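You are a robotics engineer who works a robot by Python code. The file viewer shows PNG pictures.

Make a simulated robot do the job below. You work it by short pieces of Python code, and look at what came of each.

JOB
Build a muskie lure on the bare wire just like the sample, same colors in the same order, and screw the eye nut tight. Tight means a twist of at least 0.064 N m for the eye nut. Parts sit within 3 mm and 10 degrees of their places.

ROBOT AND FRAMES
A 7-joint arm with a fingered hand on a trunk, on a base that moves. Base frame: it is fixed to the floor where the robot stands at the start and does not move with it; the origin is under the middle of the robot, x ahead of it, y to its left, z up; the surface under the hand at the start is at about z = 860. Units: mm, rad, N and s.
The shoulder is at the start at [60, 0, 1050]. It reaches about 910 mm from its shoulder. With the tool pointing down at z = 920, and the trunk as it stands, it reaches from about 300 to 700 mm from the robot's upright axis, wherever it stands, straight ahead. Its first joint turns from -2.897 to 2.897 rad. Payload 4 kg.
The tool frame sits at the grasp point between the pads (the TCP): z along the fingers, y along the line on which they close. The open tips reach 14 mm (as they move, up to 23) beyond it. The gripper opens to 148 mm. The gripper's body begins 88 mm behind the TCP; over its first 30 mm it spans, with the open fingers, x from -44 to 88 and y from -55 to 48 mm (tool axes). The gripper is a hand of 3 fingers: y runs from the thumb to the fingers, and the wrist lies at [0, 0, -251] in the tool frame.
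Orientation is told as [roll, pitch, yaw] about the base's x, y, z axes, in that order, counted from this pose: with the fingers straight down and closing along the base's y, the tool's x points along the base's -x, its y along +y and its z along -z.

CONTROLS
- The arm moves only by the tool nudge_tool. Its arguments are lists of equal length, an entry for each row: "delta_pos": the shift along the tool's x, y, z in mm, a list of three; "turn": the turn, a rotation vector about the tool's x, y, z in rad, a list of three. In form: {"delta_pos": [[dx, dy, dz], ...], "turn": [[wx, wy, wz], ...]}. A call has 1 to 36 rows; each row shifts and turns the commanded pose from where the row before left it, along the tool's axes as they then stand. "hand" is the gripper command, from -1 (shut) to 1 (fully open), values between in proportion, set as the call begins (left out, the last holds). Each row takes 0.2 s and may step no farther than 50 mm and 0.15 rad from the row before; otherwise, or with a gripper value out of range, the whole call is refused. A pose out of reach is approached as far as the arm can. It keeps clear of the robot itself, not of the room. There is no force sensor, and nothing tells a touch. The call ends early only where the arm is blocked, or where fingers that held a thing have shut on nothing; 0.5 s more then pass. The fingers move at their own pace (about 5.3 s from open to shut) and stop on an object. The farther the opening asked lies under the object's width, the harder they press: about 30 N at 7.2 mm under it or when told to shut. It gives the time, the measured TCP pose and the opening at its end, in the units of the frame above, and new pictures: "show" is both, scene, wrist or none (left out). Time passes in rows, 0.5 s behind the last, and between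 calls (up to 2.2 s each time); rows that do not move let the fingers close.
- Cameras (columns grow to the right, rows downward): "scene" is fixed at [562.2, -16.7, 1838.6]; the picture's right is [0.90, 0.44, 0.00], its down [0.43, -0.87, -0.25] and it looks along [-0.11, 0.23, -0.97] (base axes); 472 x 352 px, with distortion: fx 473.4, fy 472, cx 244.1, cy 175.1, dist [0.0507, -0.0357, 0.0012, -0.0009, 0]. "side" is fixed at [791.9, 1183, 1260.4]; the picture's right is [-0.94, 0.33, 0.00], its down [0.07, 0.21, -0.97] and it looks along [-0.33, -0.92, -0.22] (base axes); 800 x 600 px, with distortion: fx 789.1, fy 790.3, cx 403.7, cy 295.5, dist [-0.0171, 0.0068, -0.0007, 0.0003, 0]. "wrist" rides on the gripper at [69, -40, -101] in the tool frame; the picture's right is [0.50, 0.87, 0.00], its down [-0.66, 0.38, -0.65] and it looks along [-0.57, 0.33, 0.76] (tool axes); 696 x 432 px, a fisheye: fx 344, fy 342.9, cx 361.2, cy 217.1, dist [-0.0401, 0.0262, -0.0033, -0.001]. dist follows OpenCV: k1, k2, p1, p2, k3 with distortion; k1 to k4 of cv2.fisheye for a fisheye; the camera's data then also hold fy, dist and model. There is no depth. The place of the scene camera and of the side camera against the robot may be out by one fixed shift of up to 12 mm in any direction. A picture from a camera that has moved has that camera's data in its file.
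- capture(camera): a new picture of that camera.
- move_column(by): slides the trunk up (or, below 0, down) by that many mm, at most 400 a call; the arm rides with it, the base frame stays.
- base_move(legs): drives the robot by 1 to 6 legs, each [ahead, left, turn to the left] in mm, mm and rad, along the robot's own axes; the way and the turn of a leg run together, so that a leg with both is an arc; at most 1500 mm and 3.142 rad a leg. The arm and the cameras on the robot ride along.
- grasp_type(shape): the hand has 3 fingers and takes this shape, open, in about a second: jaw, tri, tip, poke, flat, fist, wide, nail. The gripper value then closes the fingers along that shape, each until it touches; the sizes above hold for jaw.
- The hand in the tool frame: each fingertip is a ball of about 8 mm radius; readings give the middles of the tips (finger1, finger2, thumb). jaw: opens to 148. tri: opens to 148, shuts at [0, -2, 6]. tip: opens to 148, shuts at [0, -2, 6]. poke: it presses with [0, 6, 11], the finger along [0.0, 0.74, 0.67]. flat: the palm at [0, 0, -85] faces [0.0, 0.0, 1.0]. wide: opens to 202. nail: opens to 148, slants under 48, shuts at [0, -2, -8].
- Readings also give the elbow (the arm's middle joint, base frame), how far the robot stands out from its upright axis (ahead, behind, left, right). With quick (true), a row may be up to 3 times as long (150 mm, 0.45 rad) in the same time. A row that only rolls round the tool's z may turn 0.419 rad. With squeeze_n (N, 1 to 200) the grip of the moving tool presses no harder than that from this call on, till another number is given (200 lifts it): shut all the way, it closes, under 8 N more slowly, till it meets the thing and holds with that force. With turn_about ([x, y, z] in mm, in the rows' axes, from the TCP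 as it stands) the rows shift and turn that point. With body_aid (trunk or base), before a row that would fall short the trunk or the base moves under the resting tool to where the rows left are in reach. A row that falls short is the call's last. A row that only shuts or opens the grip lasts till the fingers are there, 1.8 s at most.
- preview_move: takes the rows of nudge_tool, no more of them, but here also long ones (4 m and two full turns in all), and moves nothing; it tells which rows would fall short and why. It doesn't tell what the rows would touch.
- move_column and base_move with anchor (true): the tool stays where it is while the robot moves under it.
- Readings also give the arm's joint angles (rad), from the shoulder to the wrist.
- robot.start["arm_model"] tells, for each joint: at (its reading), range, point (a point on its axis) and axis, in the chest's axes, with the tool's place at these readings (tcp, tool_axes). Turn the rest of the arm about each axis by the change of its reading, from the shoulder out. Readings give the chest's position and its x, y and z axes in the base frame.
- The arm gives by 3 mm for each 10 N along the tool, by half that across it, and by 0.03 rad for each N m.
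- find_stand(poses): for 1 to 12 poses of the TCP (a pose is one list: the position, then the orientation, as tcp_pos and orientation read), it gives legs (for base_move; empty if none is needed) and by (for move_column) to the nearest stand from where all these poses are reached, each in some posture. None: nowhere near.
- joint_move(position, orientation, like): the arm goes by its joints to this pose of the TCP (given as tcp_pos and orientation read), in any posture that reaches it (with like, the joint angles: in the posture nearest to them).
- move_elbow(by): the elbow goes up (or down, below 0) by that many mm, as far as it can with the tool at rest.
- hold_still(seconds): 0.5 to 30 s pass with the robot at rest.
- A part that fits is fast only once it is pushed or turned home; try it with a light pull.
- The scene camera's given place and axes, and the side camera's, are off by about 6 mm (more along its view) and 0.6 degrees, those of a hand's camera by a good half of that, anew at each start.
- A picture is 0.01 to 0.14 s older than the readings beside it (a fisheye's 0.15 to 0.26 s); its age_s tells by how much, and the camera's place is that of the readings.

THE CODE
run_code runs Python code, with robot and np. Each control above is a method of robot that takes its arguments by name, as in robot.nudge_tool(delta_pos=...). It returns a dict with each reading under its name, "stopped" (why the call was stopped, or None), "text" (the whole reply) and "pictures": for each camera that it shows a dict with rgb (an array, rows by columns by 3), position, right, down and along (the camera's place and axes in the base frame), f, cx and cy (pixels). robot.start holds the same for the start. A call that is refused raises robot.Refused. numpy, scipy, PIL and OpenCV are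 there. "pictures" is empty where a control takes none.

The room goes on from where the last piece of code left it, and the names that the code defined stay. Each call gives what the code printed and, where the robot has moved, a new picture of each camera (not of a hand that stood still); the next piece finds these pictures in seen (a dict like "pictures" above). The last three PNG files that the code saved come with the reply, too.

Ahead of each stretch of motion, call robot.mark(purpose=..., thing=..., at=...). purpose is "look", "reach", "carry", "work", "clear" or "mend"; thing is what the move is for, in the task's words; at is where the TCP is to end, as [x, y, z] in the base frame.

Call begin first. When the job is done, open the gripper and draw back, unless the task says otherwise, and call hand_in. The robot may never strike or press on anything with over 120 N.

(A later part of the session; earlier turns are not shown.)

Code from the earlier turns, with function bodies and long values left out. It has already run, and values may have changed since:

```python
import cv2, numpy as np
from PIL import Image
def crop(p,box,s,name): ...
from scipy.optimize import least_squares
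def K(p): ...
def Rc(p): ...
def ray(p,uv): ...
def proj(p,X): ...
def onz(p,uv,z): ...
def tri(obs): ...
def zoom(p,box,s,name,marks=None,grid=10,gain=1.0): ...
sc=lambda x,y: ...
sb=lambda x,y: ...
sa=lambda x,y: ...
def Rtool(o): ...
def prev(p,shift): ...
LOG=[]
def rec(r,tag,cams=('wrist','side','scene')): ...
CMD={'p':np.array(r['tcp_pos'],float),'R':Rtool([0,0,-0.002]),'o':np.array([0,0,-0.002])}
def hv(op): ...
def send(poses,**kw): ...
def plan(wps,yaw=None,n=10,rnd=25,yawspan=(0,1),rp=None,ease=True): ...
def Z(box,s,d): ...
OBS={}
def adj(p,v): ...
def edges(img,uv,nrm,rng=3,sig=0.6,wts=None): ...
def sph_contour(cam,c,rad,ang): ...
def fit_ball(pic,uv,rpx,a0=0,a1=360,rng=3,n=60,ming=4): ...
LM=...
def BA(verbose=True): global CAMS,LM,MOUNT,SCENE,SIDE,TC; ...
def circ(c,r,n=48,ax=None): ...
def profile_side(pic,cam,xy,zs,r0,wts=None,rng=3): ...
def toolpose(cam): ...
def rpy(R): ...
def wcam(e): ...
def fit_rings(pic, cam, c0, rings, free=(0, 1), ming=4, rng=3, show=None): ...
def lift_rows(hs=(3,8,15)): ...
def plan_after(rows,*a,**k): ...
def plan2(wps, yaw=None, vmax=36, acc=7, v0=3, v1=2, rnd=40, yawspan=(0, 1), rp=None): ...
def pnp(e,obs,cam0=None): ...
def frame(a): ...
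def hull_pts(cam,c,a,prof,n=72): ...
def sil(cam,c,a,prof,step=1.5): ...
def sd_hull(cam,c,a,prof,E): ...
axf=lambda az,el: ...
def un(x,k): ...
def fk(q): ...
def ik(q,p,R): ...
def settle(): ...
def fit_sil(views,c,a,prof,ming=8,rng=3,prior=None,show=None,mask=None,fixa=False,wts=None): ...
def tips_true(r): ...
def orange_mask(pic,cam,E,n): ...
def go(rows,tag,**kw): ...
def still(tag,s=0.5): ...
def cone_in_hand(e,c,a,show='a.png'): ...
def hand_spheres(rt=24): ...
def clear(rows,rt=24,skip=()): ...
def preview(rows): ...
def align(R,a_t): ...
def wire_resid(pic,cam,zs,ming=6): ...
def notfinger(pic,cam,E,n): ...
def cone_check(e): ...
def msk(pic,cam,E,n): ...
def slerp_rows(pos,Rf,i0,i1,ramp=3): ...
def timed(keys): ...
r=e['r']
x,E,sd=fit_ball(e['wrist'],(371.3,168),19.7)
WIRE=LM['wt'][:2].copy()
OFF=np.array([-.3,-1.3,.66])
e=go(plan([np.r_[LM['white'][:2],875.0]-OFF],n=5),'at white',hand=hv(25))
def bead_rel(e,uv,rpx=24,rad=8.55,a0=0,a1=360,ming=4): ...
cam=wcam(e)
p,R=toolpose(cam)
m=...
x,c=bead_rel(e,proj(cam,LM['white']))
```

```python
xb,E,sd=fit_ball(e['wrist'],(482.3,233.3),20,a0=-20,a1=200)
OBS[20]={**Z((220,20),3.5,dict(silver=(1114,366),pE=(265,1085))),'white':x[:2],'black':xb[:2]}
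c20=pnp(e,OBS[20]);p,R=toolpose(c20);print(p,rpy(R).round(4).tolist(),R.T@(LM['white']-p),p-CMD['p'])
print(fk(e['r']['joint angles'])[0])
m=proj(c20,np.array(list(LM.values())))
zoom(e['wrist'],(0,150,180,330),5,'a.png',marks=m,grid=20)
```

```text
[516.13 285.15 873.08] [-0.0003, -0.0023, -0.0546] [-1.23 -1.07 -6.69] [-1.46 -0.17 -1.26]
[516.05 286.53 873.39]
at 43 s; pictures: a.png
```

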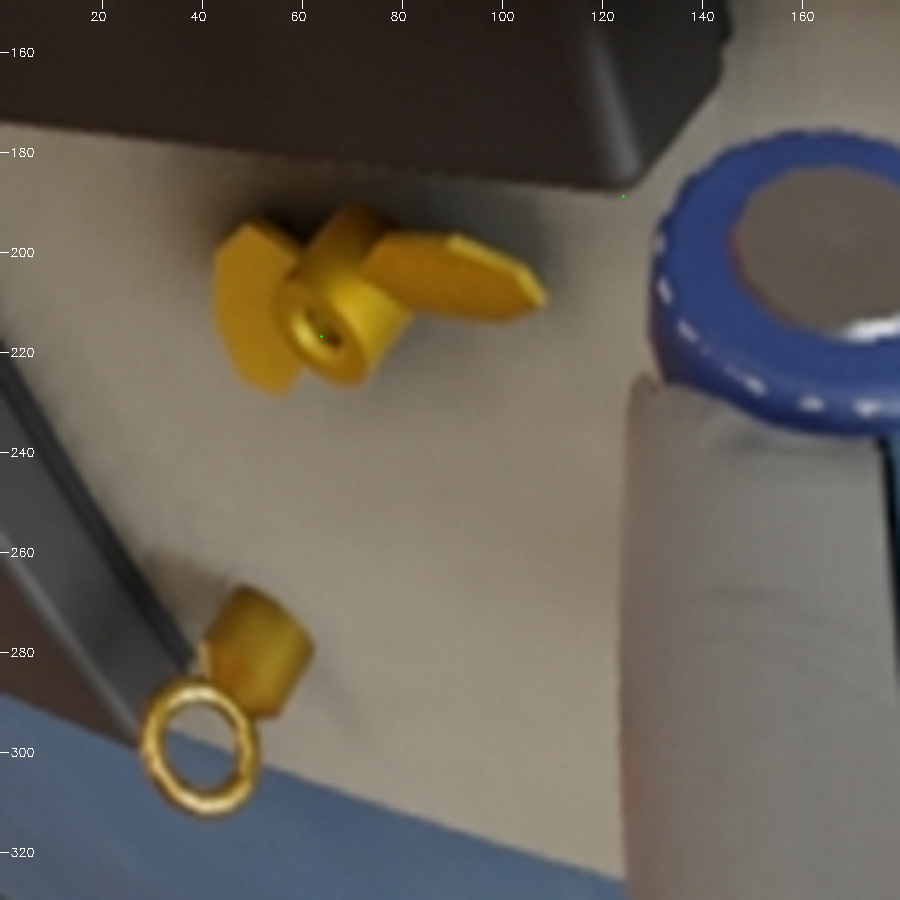

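```python
q=CMD['p']+[1.1,-1.05,0]
e=go([(q,CMD['o'])],'centre white')
x,c=bead_rel(e,(369,218));print(fk(e['r']['joint angles'])[0])
```

```text
cmd [518.68 284.27 874.34] [-0.0, 0.0, -0.05] meas-cmd [0.32 0.63 0.06]
  first: 43.4 [519.0, 284.9, 874.4] 24.7 [[17.3, 9.9, -8.0], [-18.6, 10.2, -7.7], [-0.4, -20.6, -7.4]]
21 centre white stopped None t 43.9 tcp [519.0, 285.0, 874.4] [-0.001, -0.005, -0.05] open 24.7 [[17.3, 9.9, -8.0], [-18.6, 10.2, -7.7], [-0.4, -20.6, -7.4]] q [-0.082, 0.604, 0.37, 1.73, -0.276, 0.857, -0.948] chest [10.1, 117.3, 1050.1]
ball [370.91 218.51   7.04] 0.24 59 tool coords by size [ 0.56  0.09 -6.66]
[517.71 284.99 872.85]
at 44 s; pictures: scene, wrist, side
```

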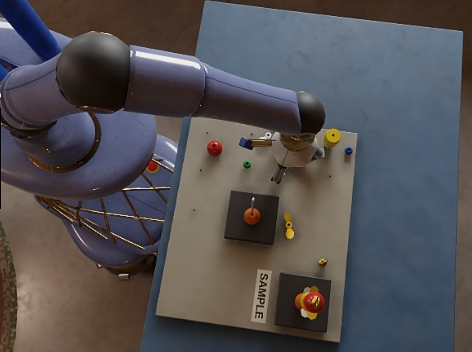

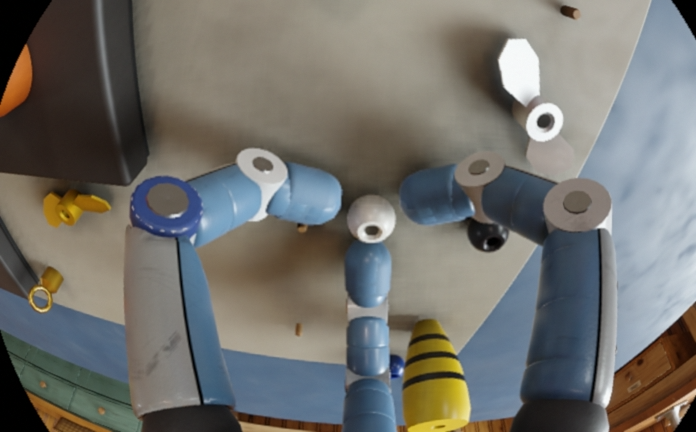

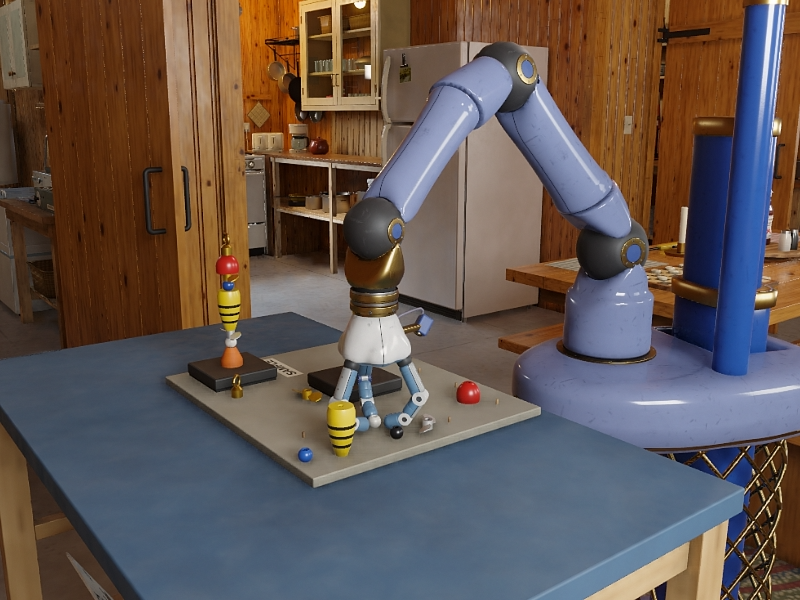

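```python
e=go([(CMD['p'],CMD['o'])]*2,'grip white',hand=-1,squeeze_n=4)
def look(es,box=(320,170,420,270),s=7,name='a.png',cam='wrist'):
    Image.fromarray(np.hstack([zoom(q[cam],box,s,None,grid=20) for q in es])).save(name)
look([LOG[21],e]);look([LOG[21],e],(345,395,410,440),11,'b.png','side')
x,c=bead_rel(e,(370,218),a0=235,a1=305)
```

```text
cmd [518.68 284.27 874.34] [-0.0, 0.0, -0.05] meas-cmd [0.32 0.73 0.26]
  first: 45.2 [519.0, 285.0, 874.6] 12.6 [[12.2, 6.1, -9.0], [-12.7, 7.3, -8.6], [0.2, -14.1, -9.7]]
22 grip white stopped None t 45.7 tcp [519.0, 285.0, 874.6] [-0.001, -0.005, -0.05] open 12.8 [[12.2, 7.0, -8.6], [-12.7, 7.3, -8.6], [0.2, -14.1, -9.7]] q [-0.082, 0.604, 0.37, 1.73, -0.276, 0.859, -0.948] chest [10.1, 117.3, 1050.1]
ball [369.74 219.22   7.29] 0.16 46 tool coords by size [ 2.49 -1.64 -9.96]
at 46 s; pictures: scene, wrist, side, a.png, b.png
```

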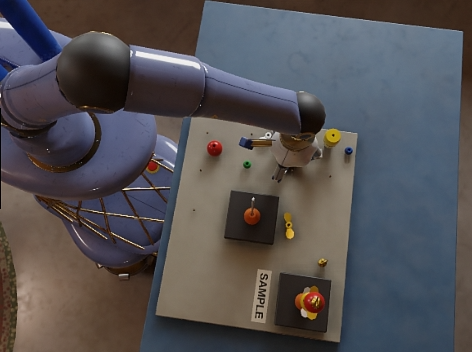

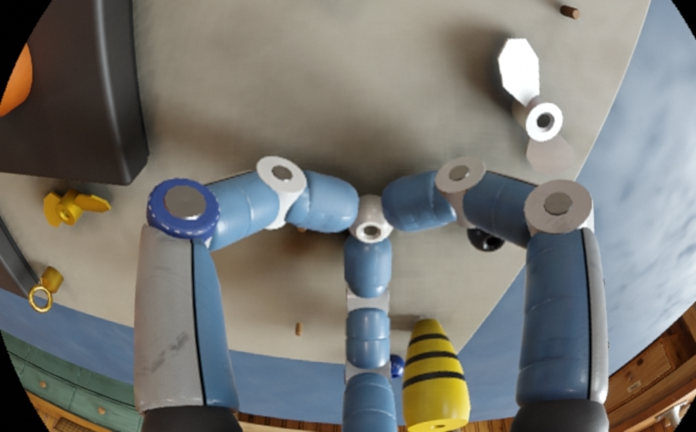

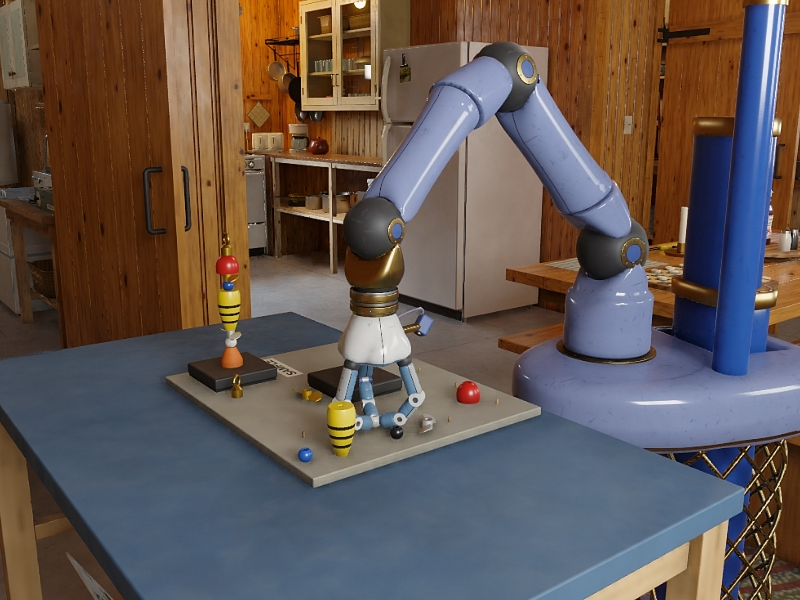

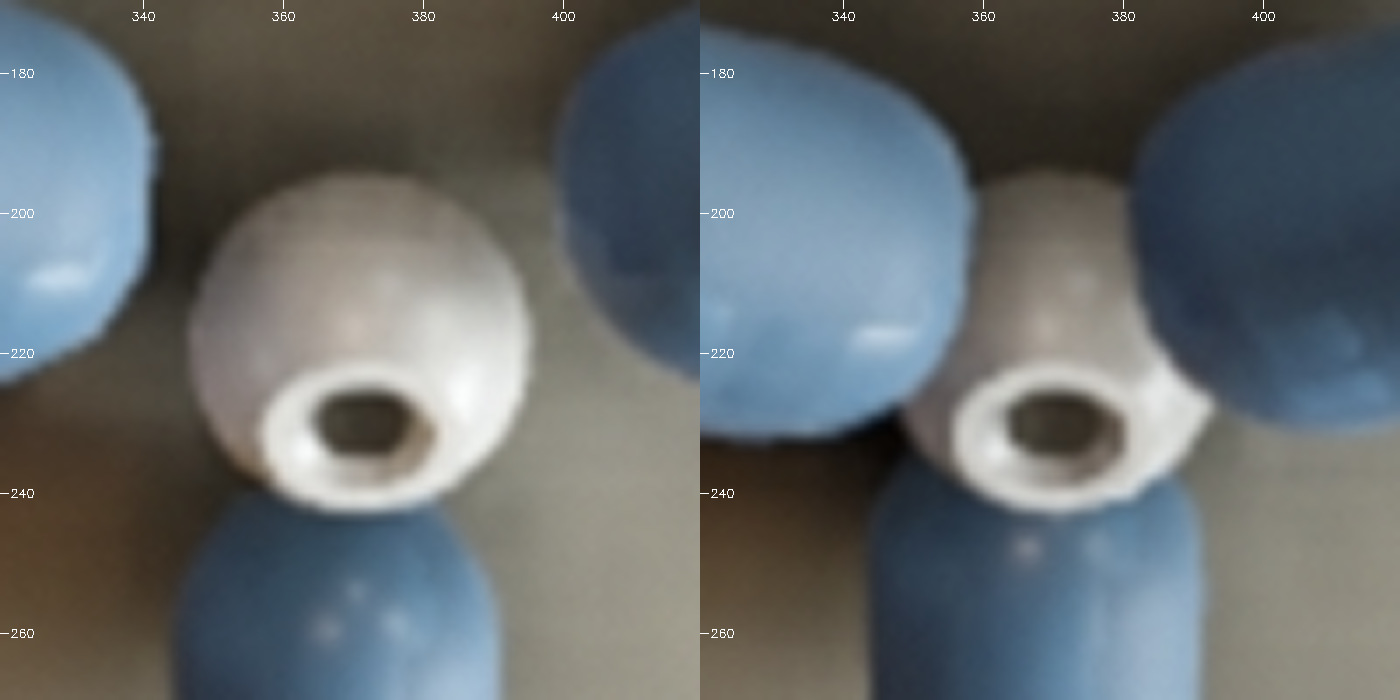

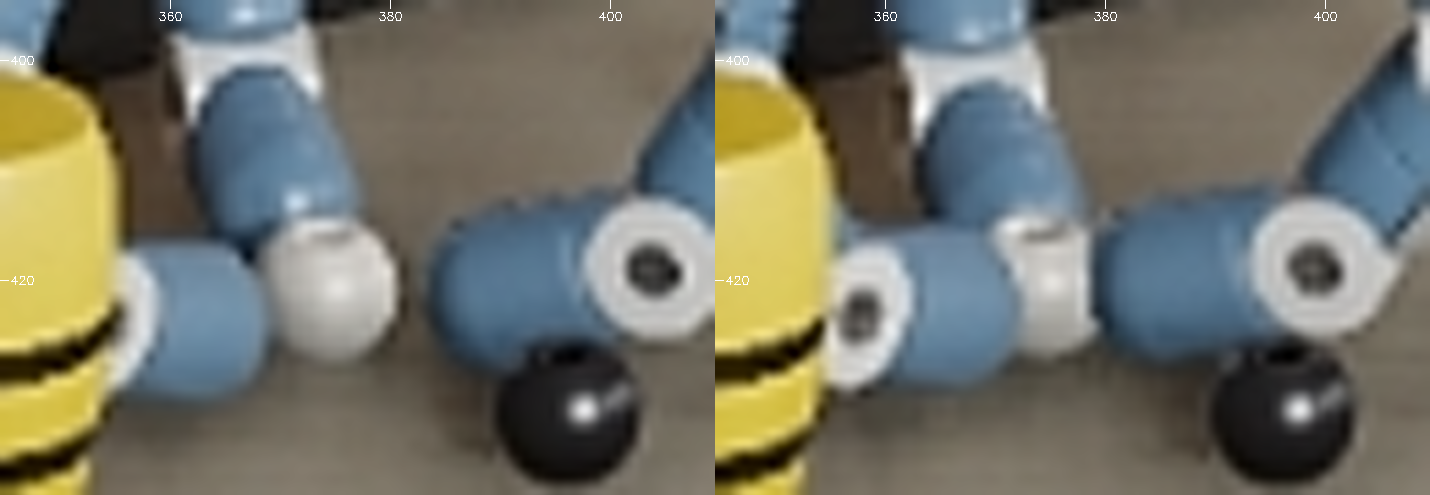

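```python
robot.mark(purpose='carry',thing='white bead',at=[502,138,990])
def track(e0,e1,box):
    g=lambda e:cv2.cvtColor(e['wrist']['rgb'],cv2.COLOR_RGB2GRAY).astype(np.float32)
    x0,y0,x1,y1=box;s=8;m=12
    T=cv2.resize(g(e0)[y0-m:y1+m,x0-m:x1+m],None,fx=s,fy=s,interpolation=cv2.INTER_CUBIC)[m*s:-m*s,m*s:-m*s];I=cv2.resize(g(e1)[y0-m:y1+m,x0-m:x1+m],None,fx=s,fy=s,interpolation=cv2.INTER_CUBIC)
    _,v,_,l=cv2.minMaxLoc(cv2.matchTemplate(I,T,cv2.TM_CCOEFF_NORMED));return (np.array(l)/s-m).tolist(),round(v,3)
eg=e;p0=CMD['p'].copy()
e1=go([(p0+[0,0,h],CMD['o']) for h in (1.5,4)],'test lift white')
e=still('wait',1.0)
print(track(eg,e1,(358,222,383,241)),track(eg,e,(358,222,383,241)))
look([eg,e1,e],s=5);look([eg,e1,e],(345,395,410,440),8,'b.png','side')
```

```text
cmd [518.68 284.27 878.34] [-0.0, 0.0, -0.05] meas-cmd [ 0.92 -0.27 -0.14]
  first: 46.4 [519.6, 284.0, 878.2] 12.8 [[12.2, 7.0, -8.6], [-12.7, 7.3, -8.6], [0.2, -14.1, -9.7]]
23 test lift white stopped None t 46.9 tcp [519.7, 283.8, 878.2] [-0.001, -0.005, -0.05] open 12.8 [[12.2, 7.0, -8.6], [-12.7, 7.3, -8.6], [0.2, -14.1, -9.7]] q [-0.08, 0.597, 0.372, 1.724, -0.272, 0.867, -0.951] chest [10.1, 117.3, 1050.1]
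24 wait stopped None t 47.9 tcp [519.7, 283.8, 878.2] [-0.001, -0.005, -0.05] open 12.8 [[12.2, 7.0, -8.6], [-12.7, 7.3, -8.6], [0.2, -14.1, -9.7]] q [-0.08, 0.597, 0.372, 1.724, -0.272, 0.867, -0.951] chest [10.1, 117.3, 1050.1]
([0.125, 0.0], 0.996) ([0.125, 0.0], 0.996)
at 48 s; pictures: scene, wrist, side, a.png, b.png
```

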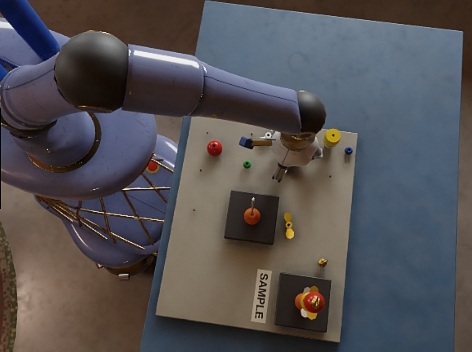

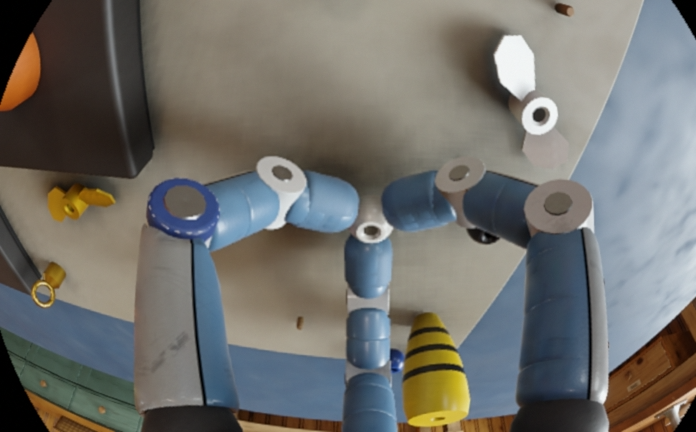

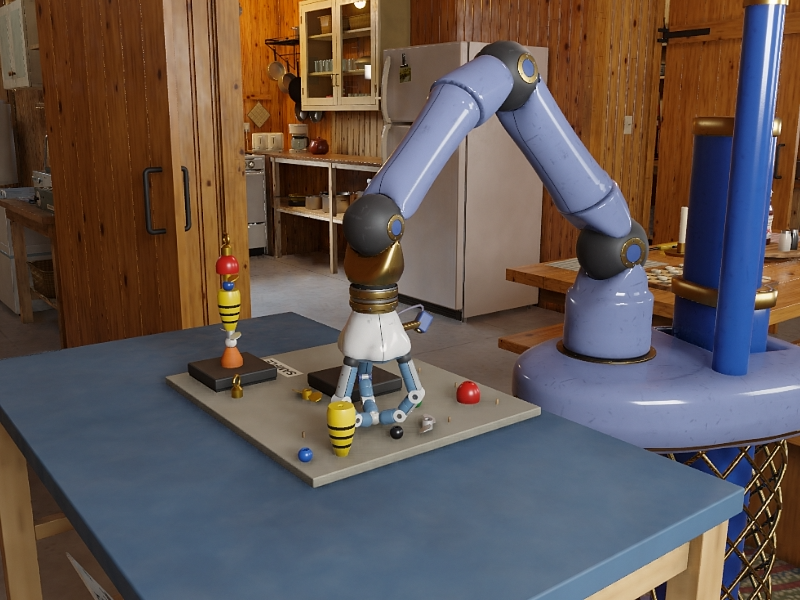

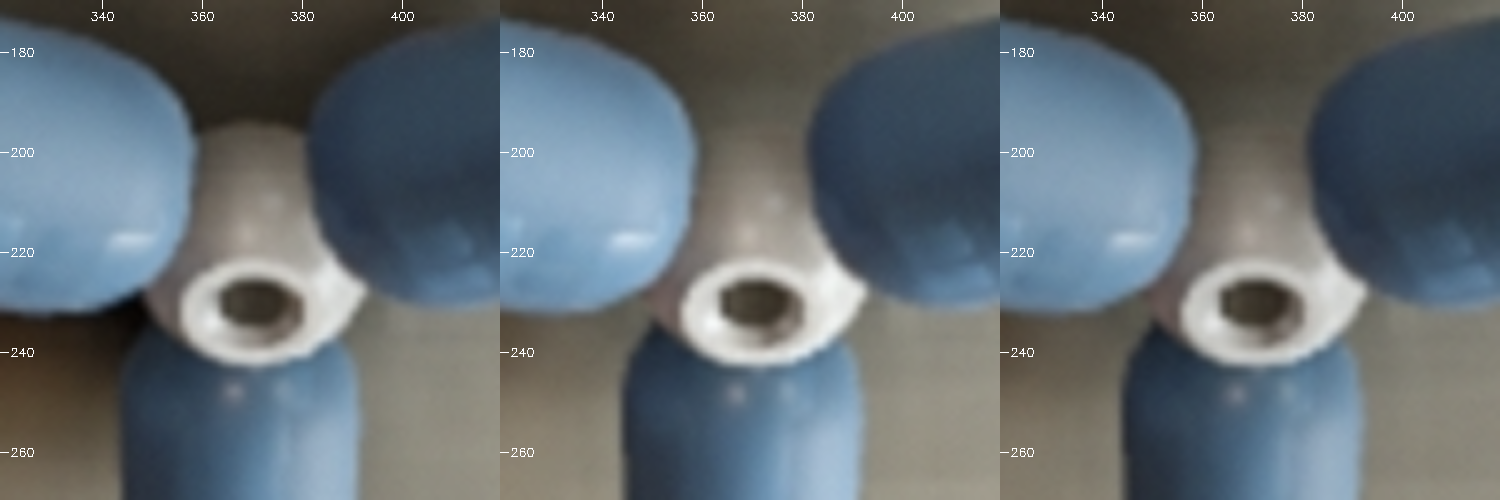

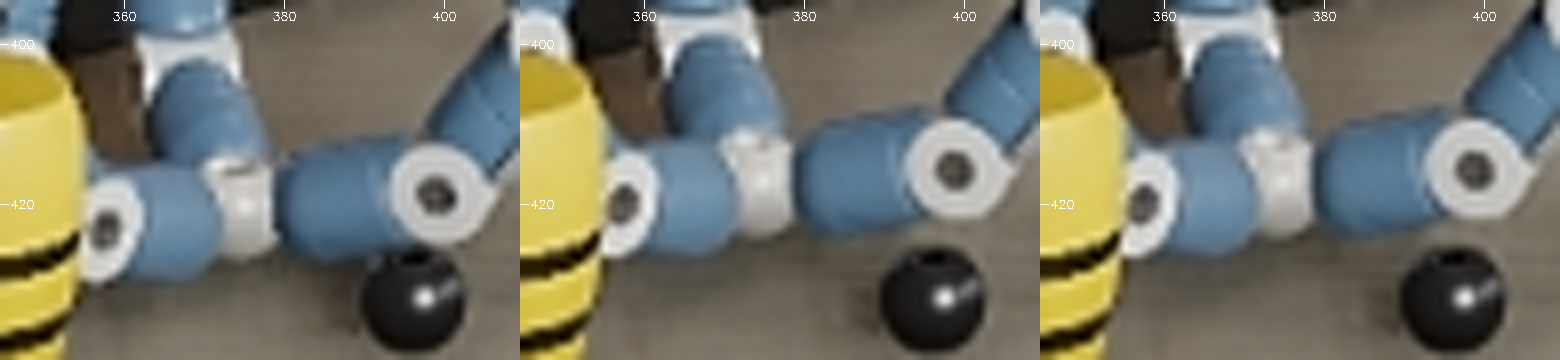

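```python
p0=CMD['p']
rows=plan2([p0+[0,0,70],[514,255,1095],np.r_[WIRE,1095],np.r_[WIRE,1076]],yaw=-0.28,rnd=60,vmax=28,acc=6,yawspan=(.2,.9));print(len(rows),clear(rows,30))
e=go(rows,'white over wire')
print(track(eg,e,(358,222,383,241)))
cam=wcam(e)
zoom(e['wrist'],(180,20,580,280),4,'a.png',marks=proj(cam,np.array(list(LM.values()))),grid=20)
zoom(e['side'],(323,220,383,280),14,'b.png')
```

```text
18 {'wire': (10.6, 13), 'sample': (131.3, 17), 'sprop1': (175.7, 17), 'sprop2': (132.9, 17), 'yellow': (11.5, 0), 'red': (94.5, 0), 'board': (-9.1, 0), 'stand': (24.7, 0)}
cmd [ 502.05  137.8  1076.  ] [-0.0, 0.0, -0.28] meas-cmd [-0.75 -0.1   1.2 ]
  first: 51.9 [501.3, 137.7, 1077.2] 12.8 [[11.3, 5.8, -7.8], [-12.7, 7.3, -8.6], [0.2, -14.1, -9.7]]
25 white over wire stopped None t 52.4 tcp [501.3, 137.8, 1077.0] [0.002, -0.002, -0.281] open 12.8 [[11.3, 5.8, -7.8], [-12.7, 7.3, -8.6], [0.2, -14.1, -9.7]] q [0.204, 0.23, 0.307, 1.597, -0.07, 1.323, -1.18] chest [10.1, 117.3, 1050.1]
([0.125, -0.75], 0.97)
at 52 s; pictures: scene, wrist, side, a.png, b.png
```

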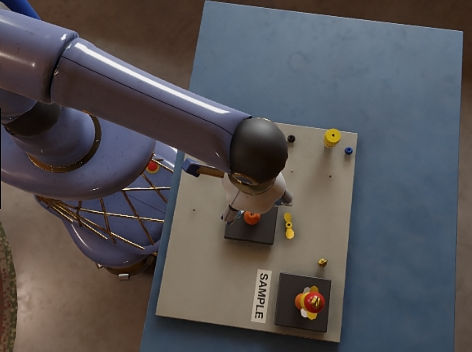

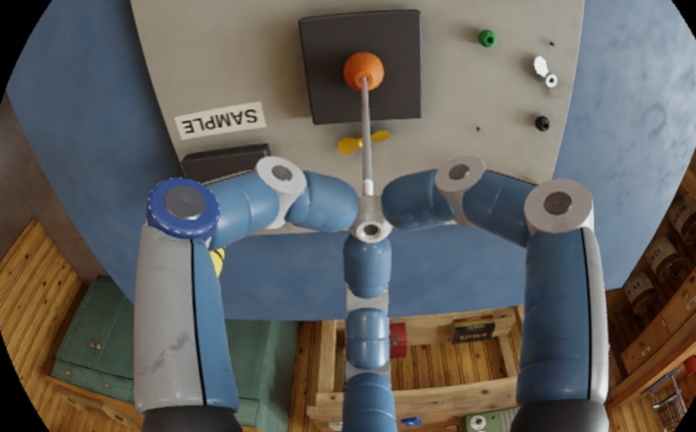

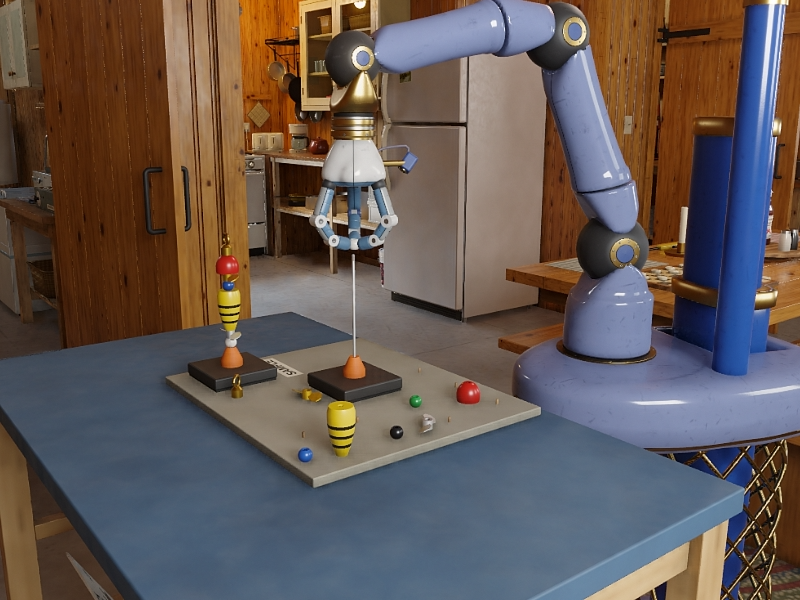

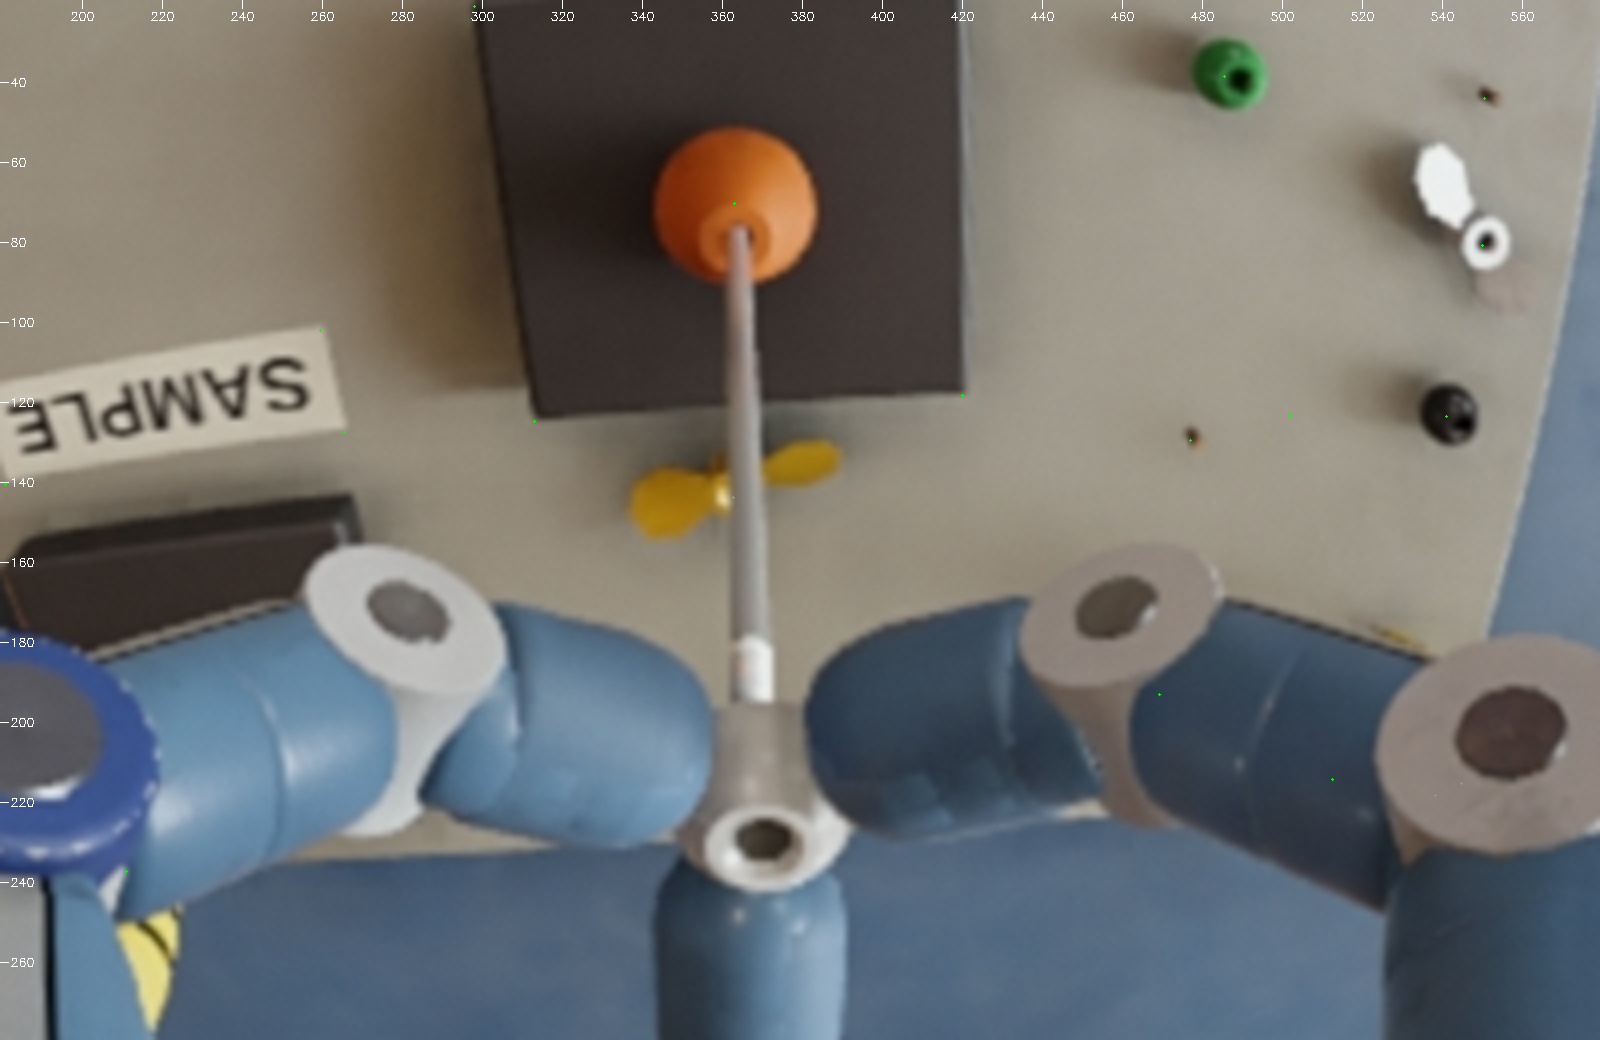

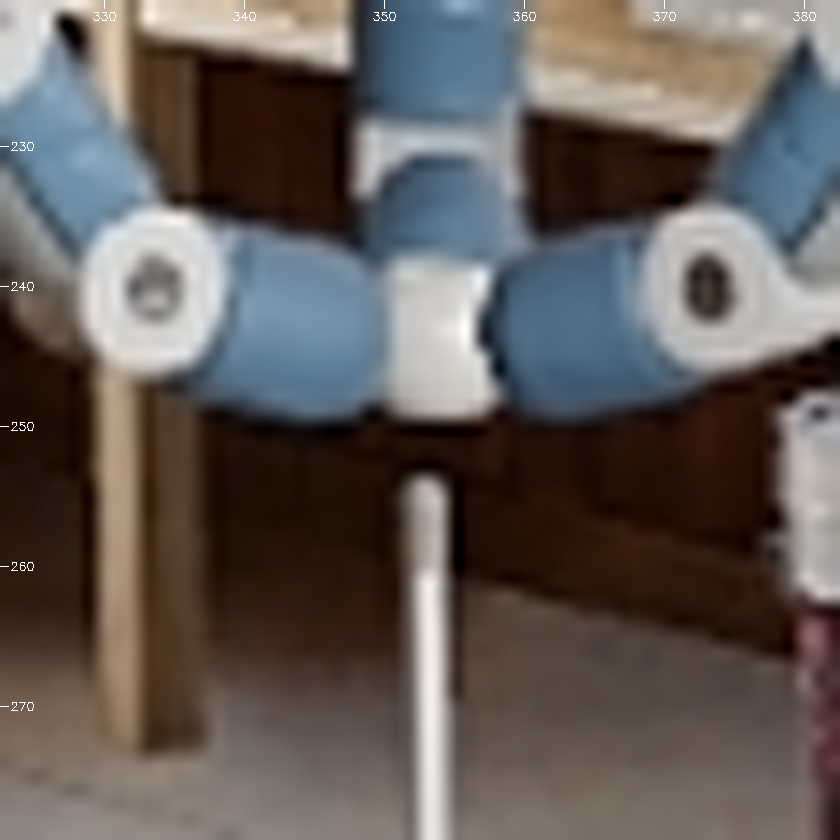

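```python
def finger_mask(e):
    M=np.zeros((432,696),np.uint8);nail=e['r']['shape']=='nail'
    for t in np.array(e['r']['fingertips']):
        rt=np.hypot(*t[:2]);d=np.r_[t[:2]/rt,0]
        J=[(rt,t[2],11.5),(rt+22,t[2]-5,15),(57+.35*rt,-48,17),(38,-88,16)] if nail else [(rt,t[2],11.5),(rt+16,-9,15),(44+.5*rt,-42,17),(38,-88,16)]
        for A,B in zip(J[:-1],J[1:]):
            for s in np.linspace(0,1,8):
                v=np.array(A)*(1-s)+np.array(B)*s;cv2.fillConvexPoly(M,sph_contour(TC,d*v[0]+[0,0,v[1]],v[2],np.linspace(0,6.2,24)).round().astype(np.int32),1)
    return M
def auto_pnp(e,wire_z=None,show=None,balls=('green','black'),lines=True):
    cam0=wcam(e);pic=e['wrist'];M=finger_mask(e);v=np.zeros(6)
    def vis(uv,b=6):
        k=(uv[:,0]>b)&(uv[:,0]<695-b)&(uv[:,1]>b)&(uv[:,1]<431-b)&(np.hypot(uv[:,0]-361,uv[:,1]-217)<355);q=np.clip(uv.round().astype(int),0,[695,431]);return k&(M[q[:,1],q[:,0]]==0)
    segs=[('La','Lb'),('Lb','Lc'),('Lc','Ld'),('Ld','La'),('bNW','bNE'),('bNE','bSE'),('bSE','bSW')]
    X=[];T=[]
    for a,b in segs:
        L=np.linalg.norm(LM[b]-LM[a])
        for s in np.linspace(.08,.92,int(L/(5 if a[0]=='L' else 18))):X.append(LM[a]*(1-s)+LM[b]*s);T.append((LM[b]-LM[a])/L)
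    if wire_z is not None:
        d=np.r_[WIRE-cam0['position'][:2],0];l=np.array([d[1],-d[0],0])/np.linalg.norm(d)
        for z in np.linspace(*wire_z,14):
            for sg in (-1,1):X.append(np.r_[WIRE,z]+sg*2.0*l);T.append([0,0,1.])
    X=np.array(X);T=np.array(T);B=[]
    for k in balls:
        u=proj(cam0,LM[k]);rp=8.55*344/np.linalg.norm(LM[k]-cam0['position'])
        if vis(u[None],rp+3)[0]:
            try:
                x,E,sd=fit_ball(pic,u,rp,rng=4)
                if sd<.6 and abs(x[2]*3.44/rp-1)<.08:B.append((LM[k],x[:2]))
            except Exception as ex:pass
    for it in range(4):
        cam=adj(cam0,v);uv=proj(cam,X);t=proj(cam,X+T*.2)-uv;n=np.c_[t[:,1],-t[:,0]];n/=np.linalg.norm(n,axis=1)[:,None]
        k=vis(uv);E,g=edges(pic['rgb'],uv[k],n[k],3.5 if it<2 else 1.5);kk=g>8;Xk=X[k][kk];E=E[kk];N=n[k][kk]
        def f(v):
            c=adj(cam0,v);r_=np.sum((proj(c,Xk)-E)*N,1)/.6;r_=np.sign(r_)*np.sqrt(np.log1p(r_**2))
            return np.concatenate([r_,v/[.9,.9,.9,.002,.002,.002]]+[(proj(c,a)-b)/.25 for a,b in B])
        s=least_squares(f,v,x_scale=[1,1,1,.003,.003,.003]);v=s.x
    cam=adj(cam0,v);p,R=toolpose(cam)
    print('pnp',len(E),len(B),'rms',np.std(s.fun).round(2),'tool',p,rpy(R).round(4).tolist(),'minus cmd',p-e['r']['cmd'][0])
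    if show:zoom(pic,(0,0,696,432),2,show,marks=proj(cam,Xk),grid=0)
    return cam,p,R
def hole_fit(e,uv,zt,rings,show=None):
    c0=onz(TC,uv,zt);c,sd,n=fit_rings(e['wrist'],TC,c0,rings,rng=1.5,show=show);return c
cam,p,R=auto_pnp(e,(940,1064),show='a.png')
hc=hole_fit(e,(370.7,231.3),-14.0,[(0,4.9,0,360)],show='b.png');print(hc,p+R@hc,(p+R@hc)[:2]-WIRE)
print(hole_fit(LOG[21],(371.5,232),-14.0,[(0,4.9,0,360)]))
o,l=wire_resid(e['wrist'],cam,np.arange(1000,1065,6));print(o[:,1:3].T,l)
_=auto_pnp(LOG[21]);_=auto_pnp(LOG[20]);_=auto_pnp(LOG[19])
```

```text
pnp 96 2 rms 0.38 tool [ 501.38  138.23 1075.89] [0.0021, -0.003, -0.28] minus cmd [-0.66  0.43 -0.11]
[  0.67  -0.46 -14.  ] [ 500.56  137.96 1089.89] [-1.49  0.16]
[  0.63  -0.02 -14.  ]
[[-0.19 -0.03  0.    0.3   0.12 -0.1   0.04  0.11  0.08]
 [ 2.03  2.08  2.    2.2   2.12  2.1   2.13  2.07  2.08]] [ 0.28 -0.96  0.  ]
pnp 17 0 rms 0.29 tool [518.   283.81 873.13] [0.0014, -0.0032, -0.0513] minus cmd [-0.69 -0.46 -1.21]
pnp 18 0 rms 0.35 tool [516.14 284.84 873.5 ] [0.0015, -0.002, -0.0509] minus cmd [-1.44 -0.48 -0.84]
pnp 17 0 rms 0.42 tool [516.81 282.01 908.48] [0.0024, -0.0022, -0.0517] minus cmd [-0.5  -1.93  0.48]
at 52 s; pictures: a.png, b.png
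```

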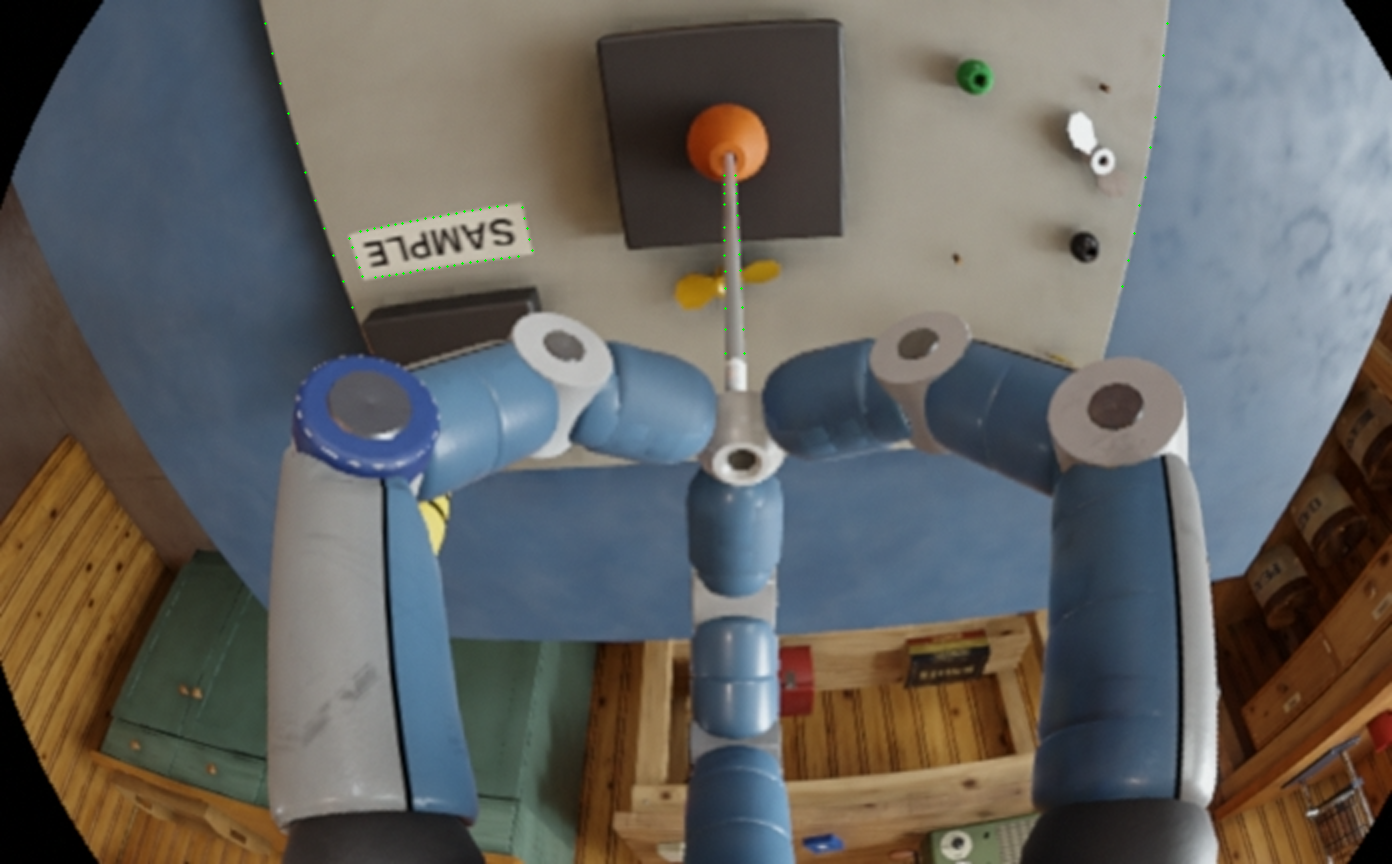

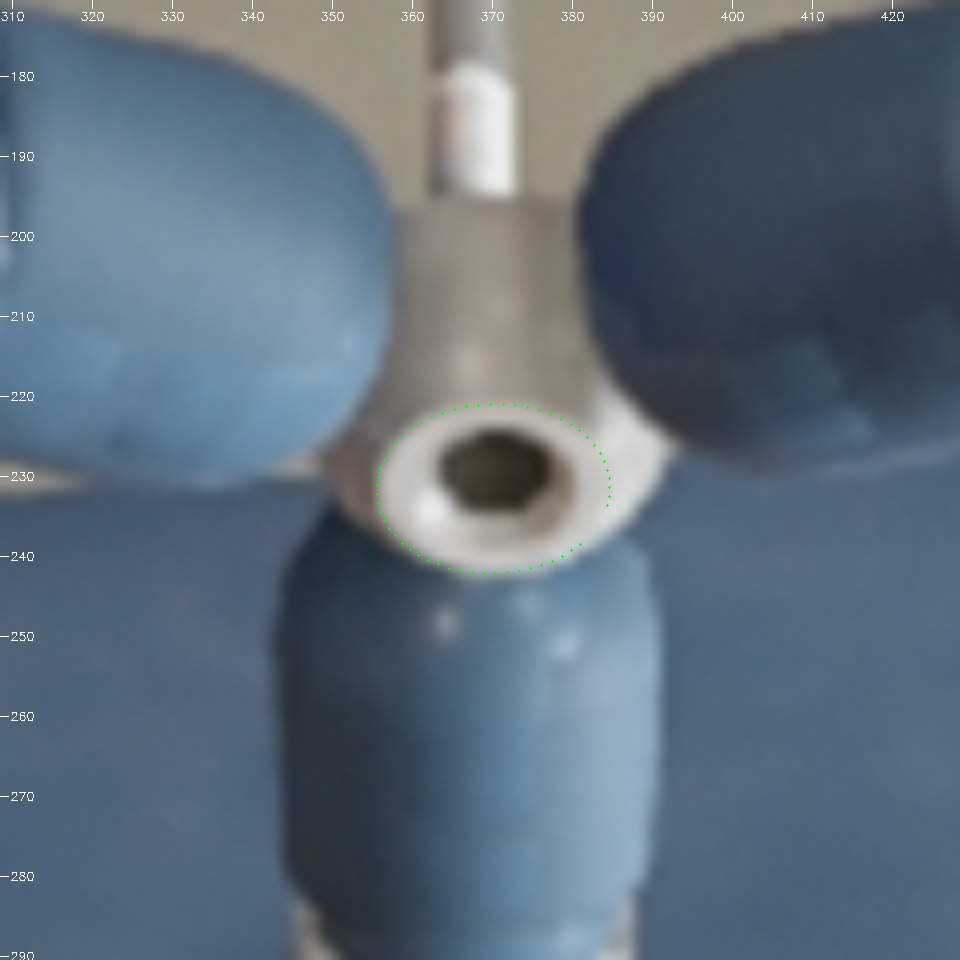

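```python
p0=CMD['p'].copy();d=np.array([1.3,-.15,0])
e=go([(p0+d*f+[0,0,-h],CMD['o']) for f,h in ((.7,2),(1,4.5),(1,6.5))],'white at tip')
def thread_check(e,uv,zt,rings,wz=(960,1050)):
    cam,p,R=auto_pnp(e,wz);hc=hole_fit(e,uv,zt,rings);err=(p+R@hc)[:2]-WIRE;print('hole in tool',hc,'err',err)
    m=np.vstack([proj(TC,circ(hc+[0,0,q[0]],q[1],24)) for q in rings])
    Image.fromarray(np.hstack([zoom(e['wrist'],(310,160,430,280),6,None,marks=m),zoom(e['side'],(317,210,389,282),10,None)])).save('a.png');return err,p,hc
err,p,hc=thread_check(e,(370.5,231.3),-14,[(0,4.9,0,360)])
```

```text
cmd [ 503.35  137.65 1069.5 ] [-0.0, 0.0, -0.28] meas-cmd [1.45 0.95 0.9 ]
  first: 53.3 [504.8, 138.6, 1070.4] 12.8 [[11.3, 5.8, -7.8], [-12.7, 7.3, -8.6], [0.2, -14.1, -9.7]]
26 white at tip stopped None t 53.8 tcp [504.8, 138.6, 1070.5] [0.002, -0.002, -0.281] open 12.8 [[11.3, 5.8, -7.8], [-12.7, 7.3, -8.6], [0.2, -14.1, -9.7]] q [0.204, 0.239, 0.307, 1.606, -0.073, 1.306, -1.18] chest [10.1, 117.3, 1050.1]
pnp 97 2 rms 0.43 tool [ 503.36  138.12 1069.2 ] [0.0015, -0.0021, -0.2804] minus cmd [ 0.01  0.46 -0.3 ]
hole in tool [  0.67  -0.46 -14.  ] err [0.51 0.04]
at 54 s; pictures: scene, wrist, side, a.png
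```

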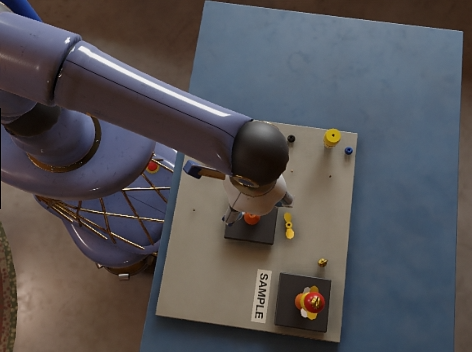

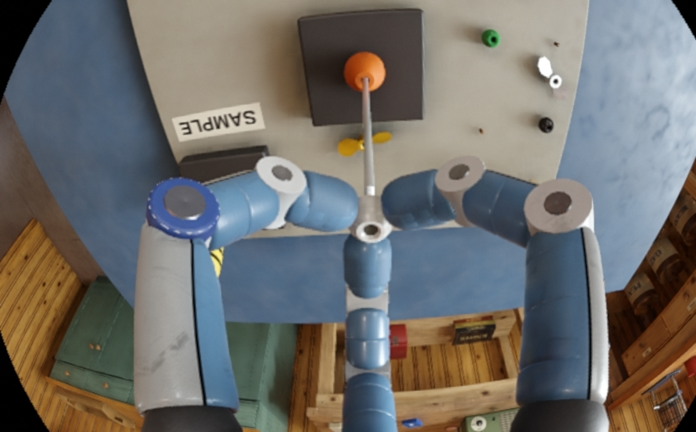

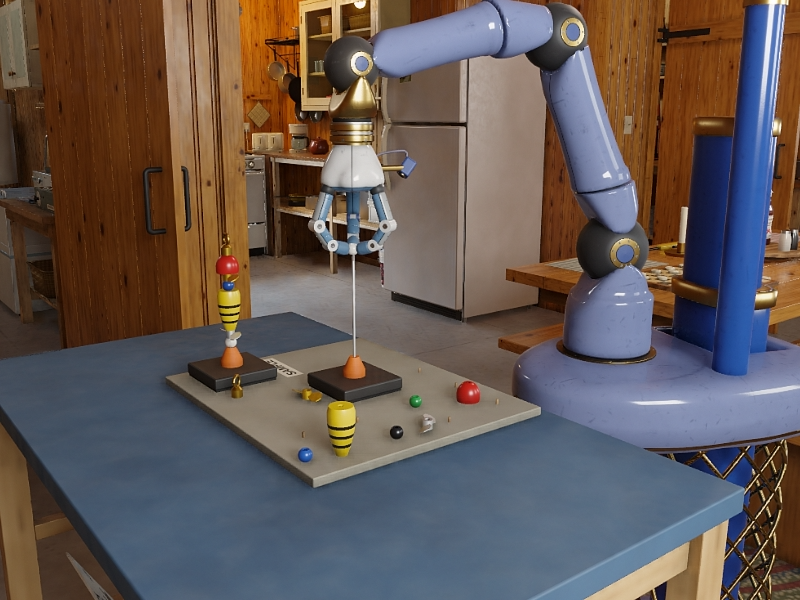

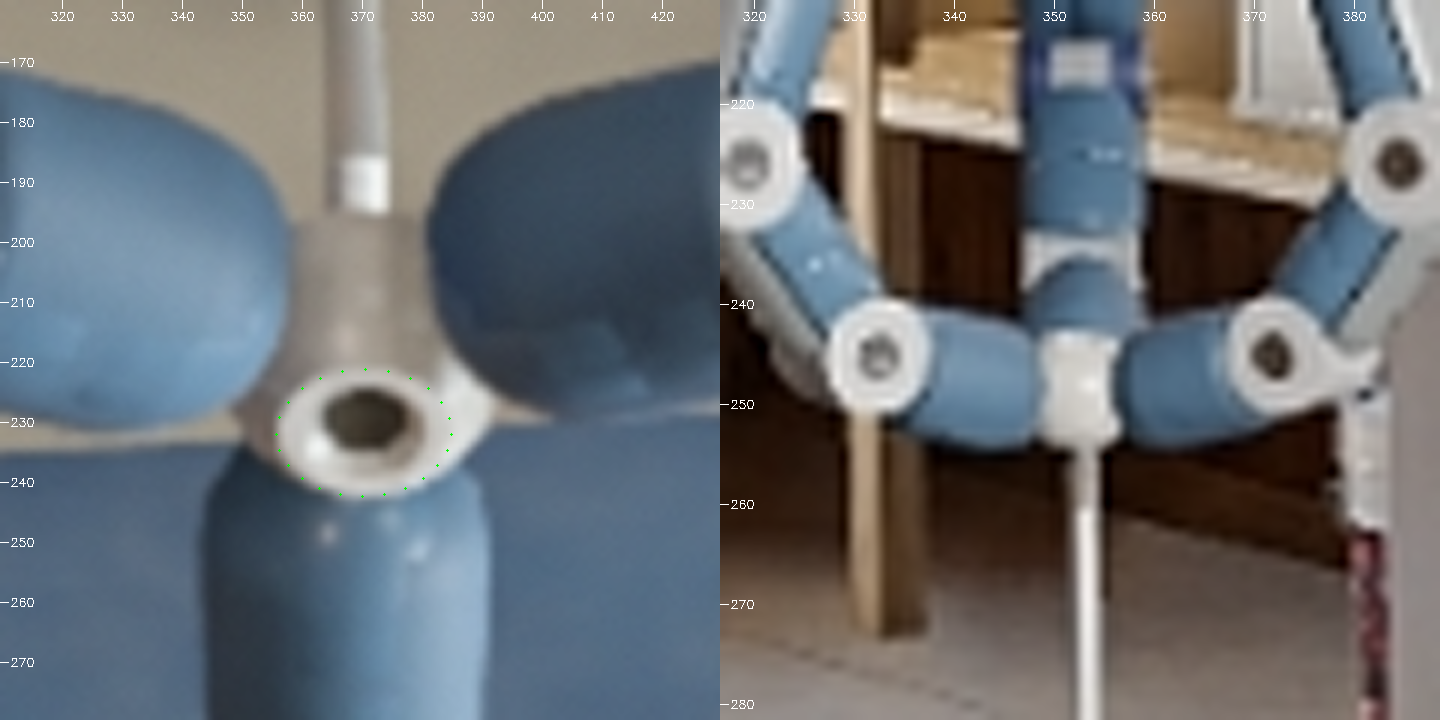

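```python
p0=CMD['p'].copy();d=np.array([-.4,0,0])
e=go([(p0+d+[0,0,-h],CMD['o']) for h in (1,2.5,4.5,7,10,13,16,19)],'white threading')
err,p,hc=thread_check(e,(370.5,231.3),-14,[(0,4.9,0,360)],wz=(950,1030))
```

```text
cmd [ 502.95  137.65 1050.5 ] [-0.0, 0.0, -0.28] meas-cmd [ 0.25  1.15 -0.6 ]
  first: 55.7 [503.2, 138.8, 1049.9] 12.8 [[11.3, 5.8, -7.8], [-12.7, 7.3, -8.6], [0.2, -14.1, -9.7]]
27 white threading stopped None t 56.2 tcp [503.2, 138.8, 1050.1] [0.002, -0.002, -0.281] open 12.9 [[12.7, 6.3, -9.1], [-12.7, 7.3, -8.6], [0.2, -14.1, -9.7]] q [0.202, 0.246, 0.305, 1.656, -0.077, 1.248, -1.176] chest [10.1, 117.3, 1050.1]
pnp 107 2 rms 0.37 tool [ 502.21  138.39 1049.92] [0.0014, -0.0021, -0.2806] minus cmd [-0.74  0.74 -0.58]
hole in tool [  0.61  -0.48 -14.  ] err [-0.59  0.28]
at 56 s; pictures: scene, wrist, side, a.png
```

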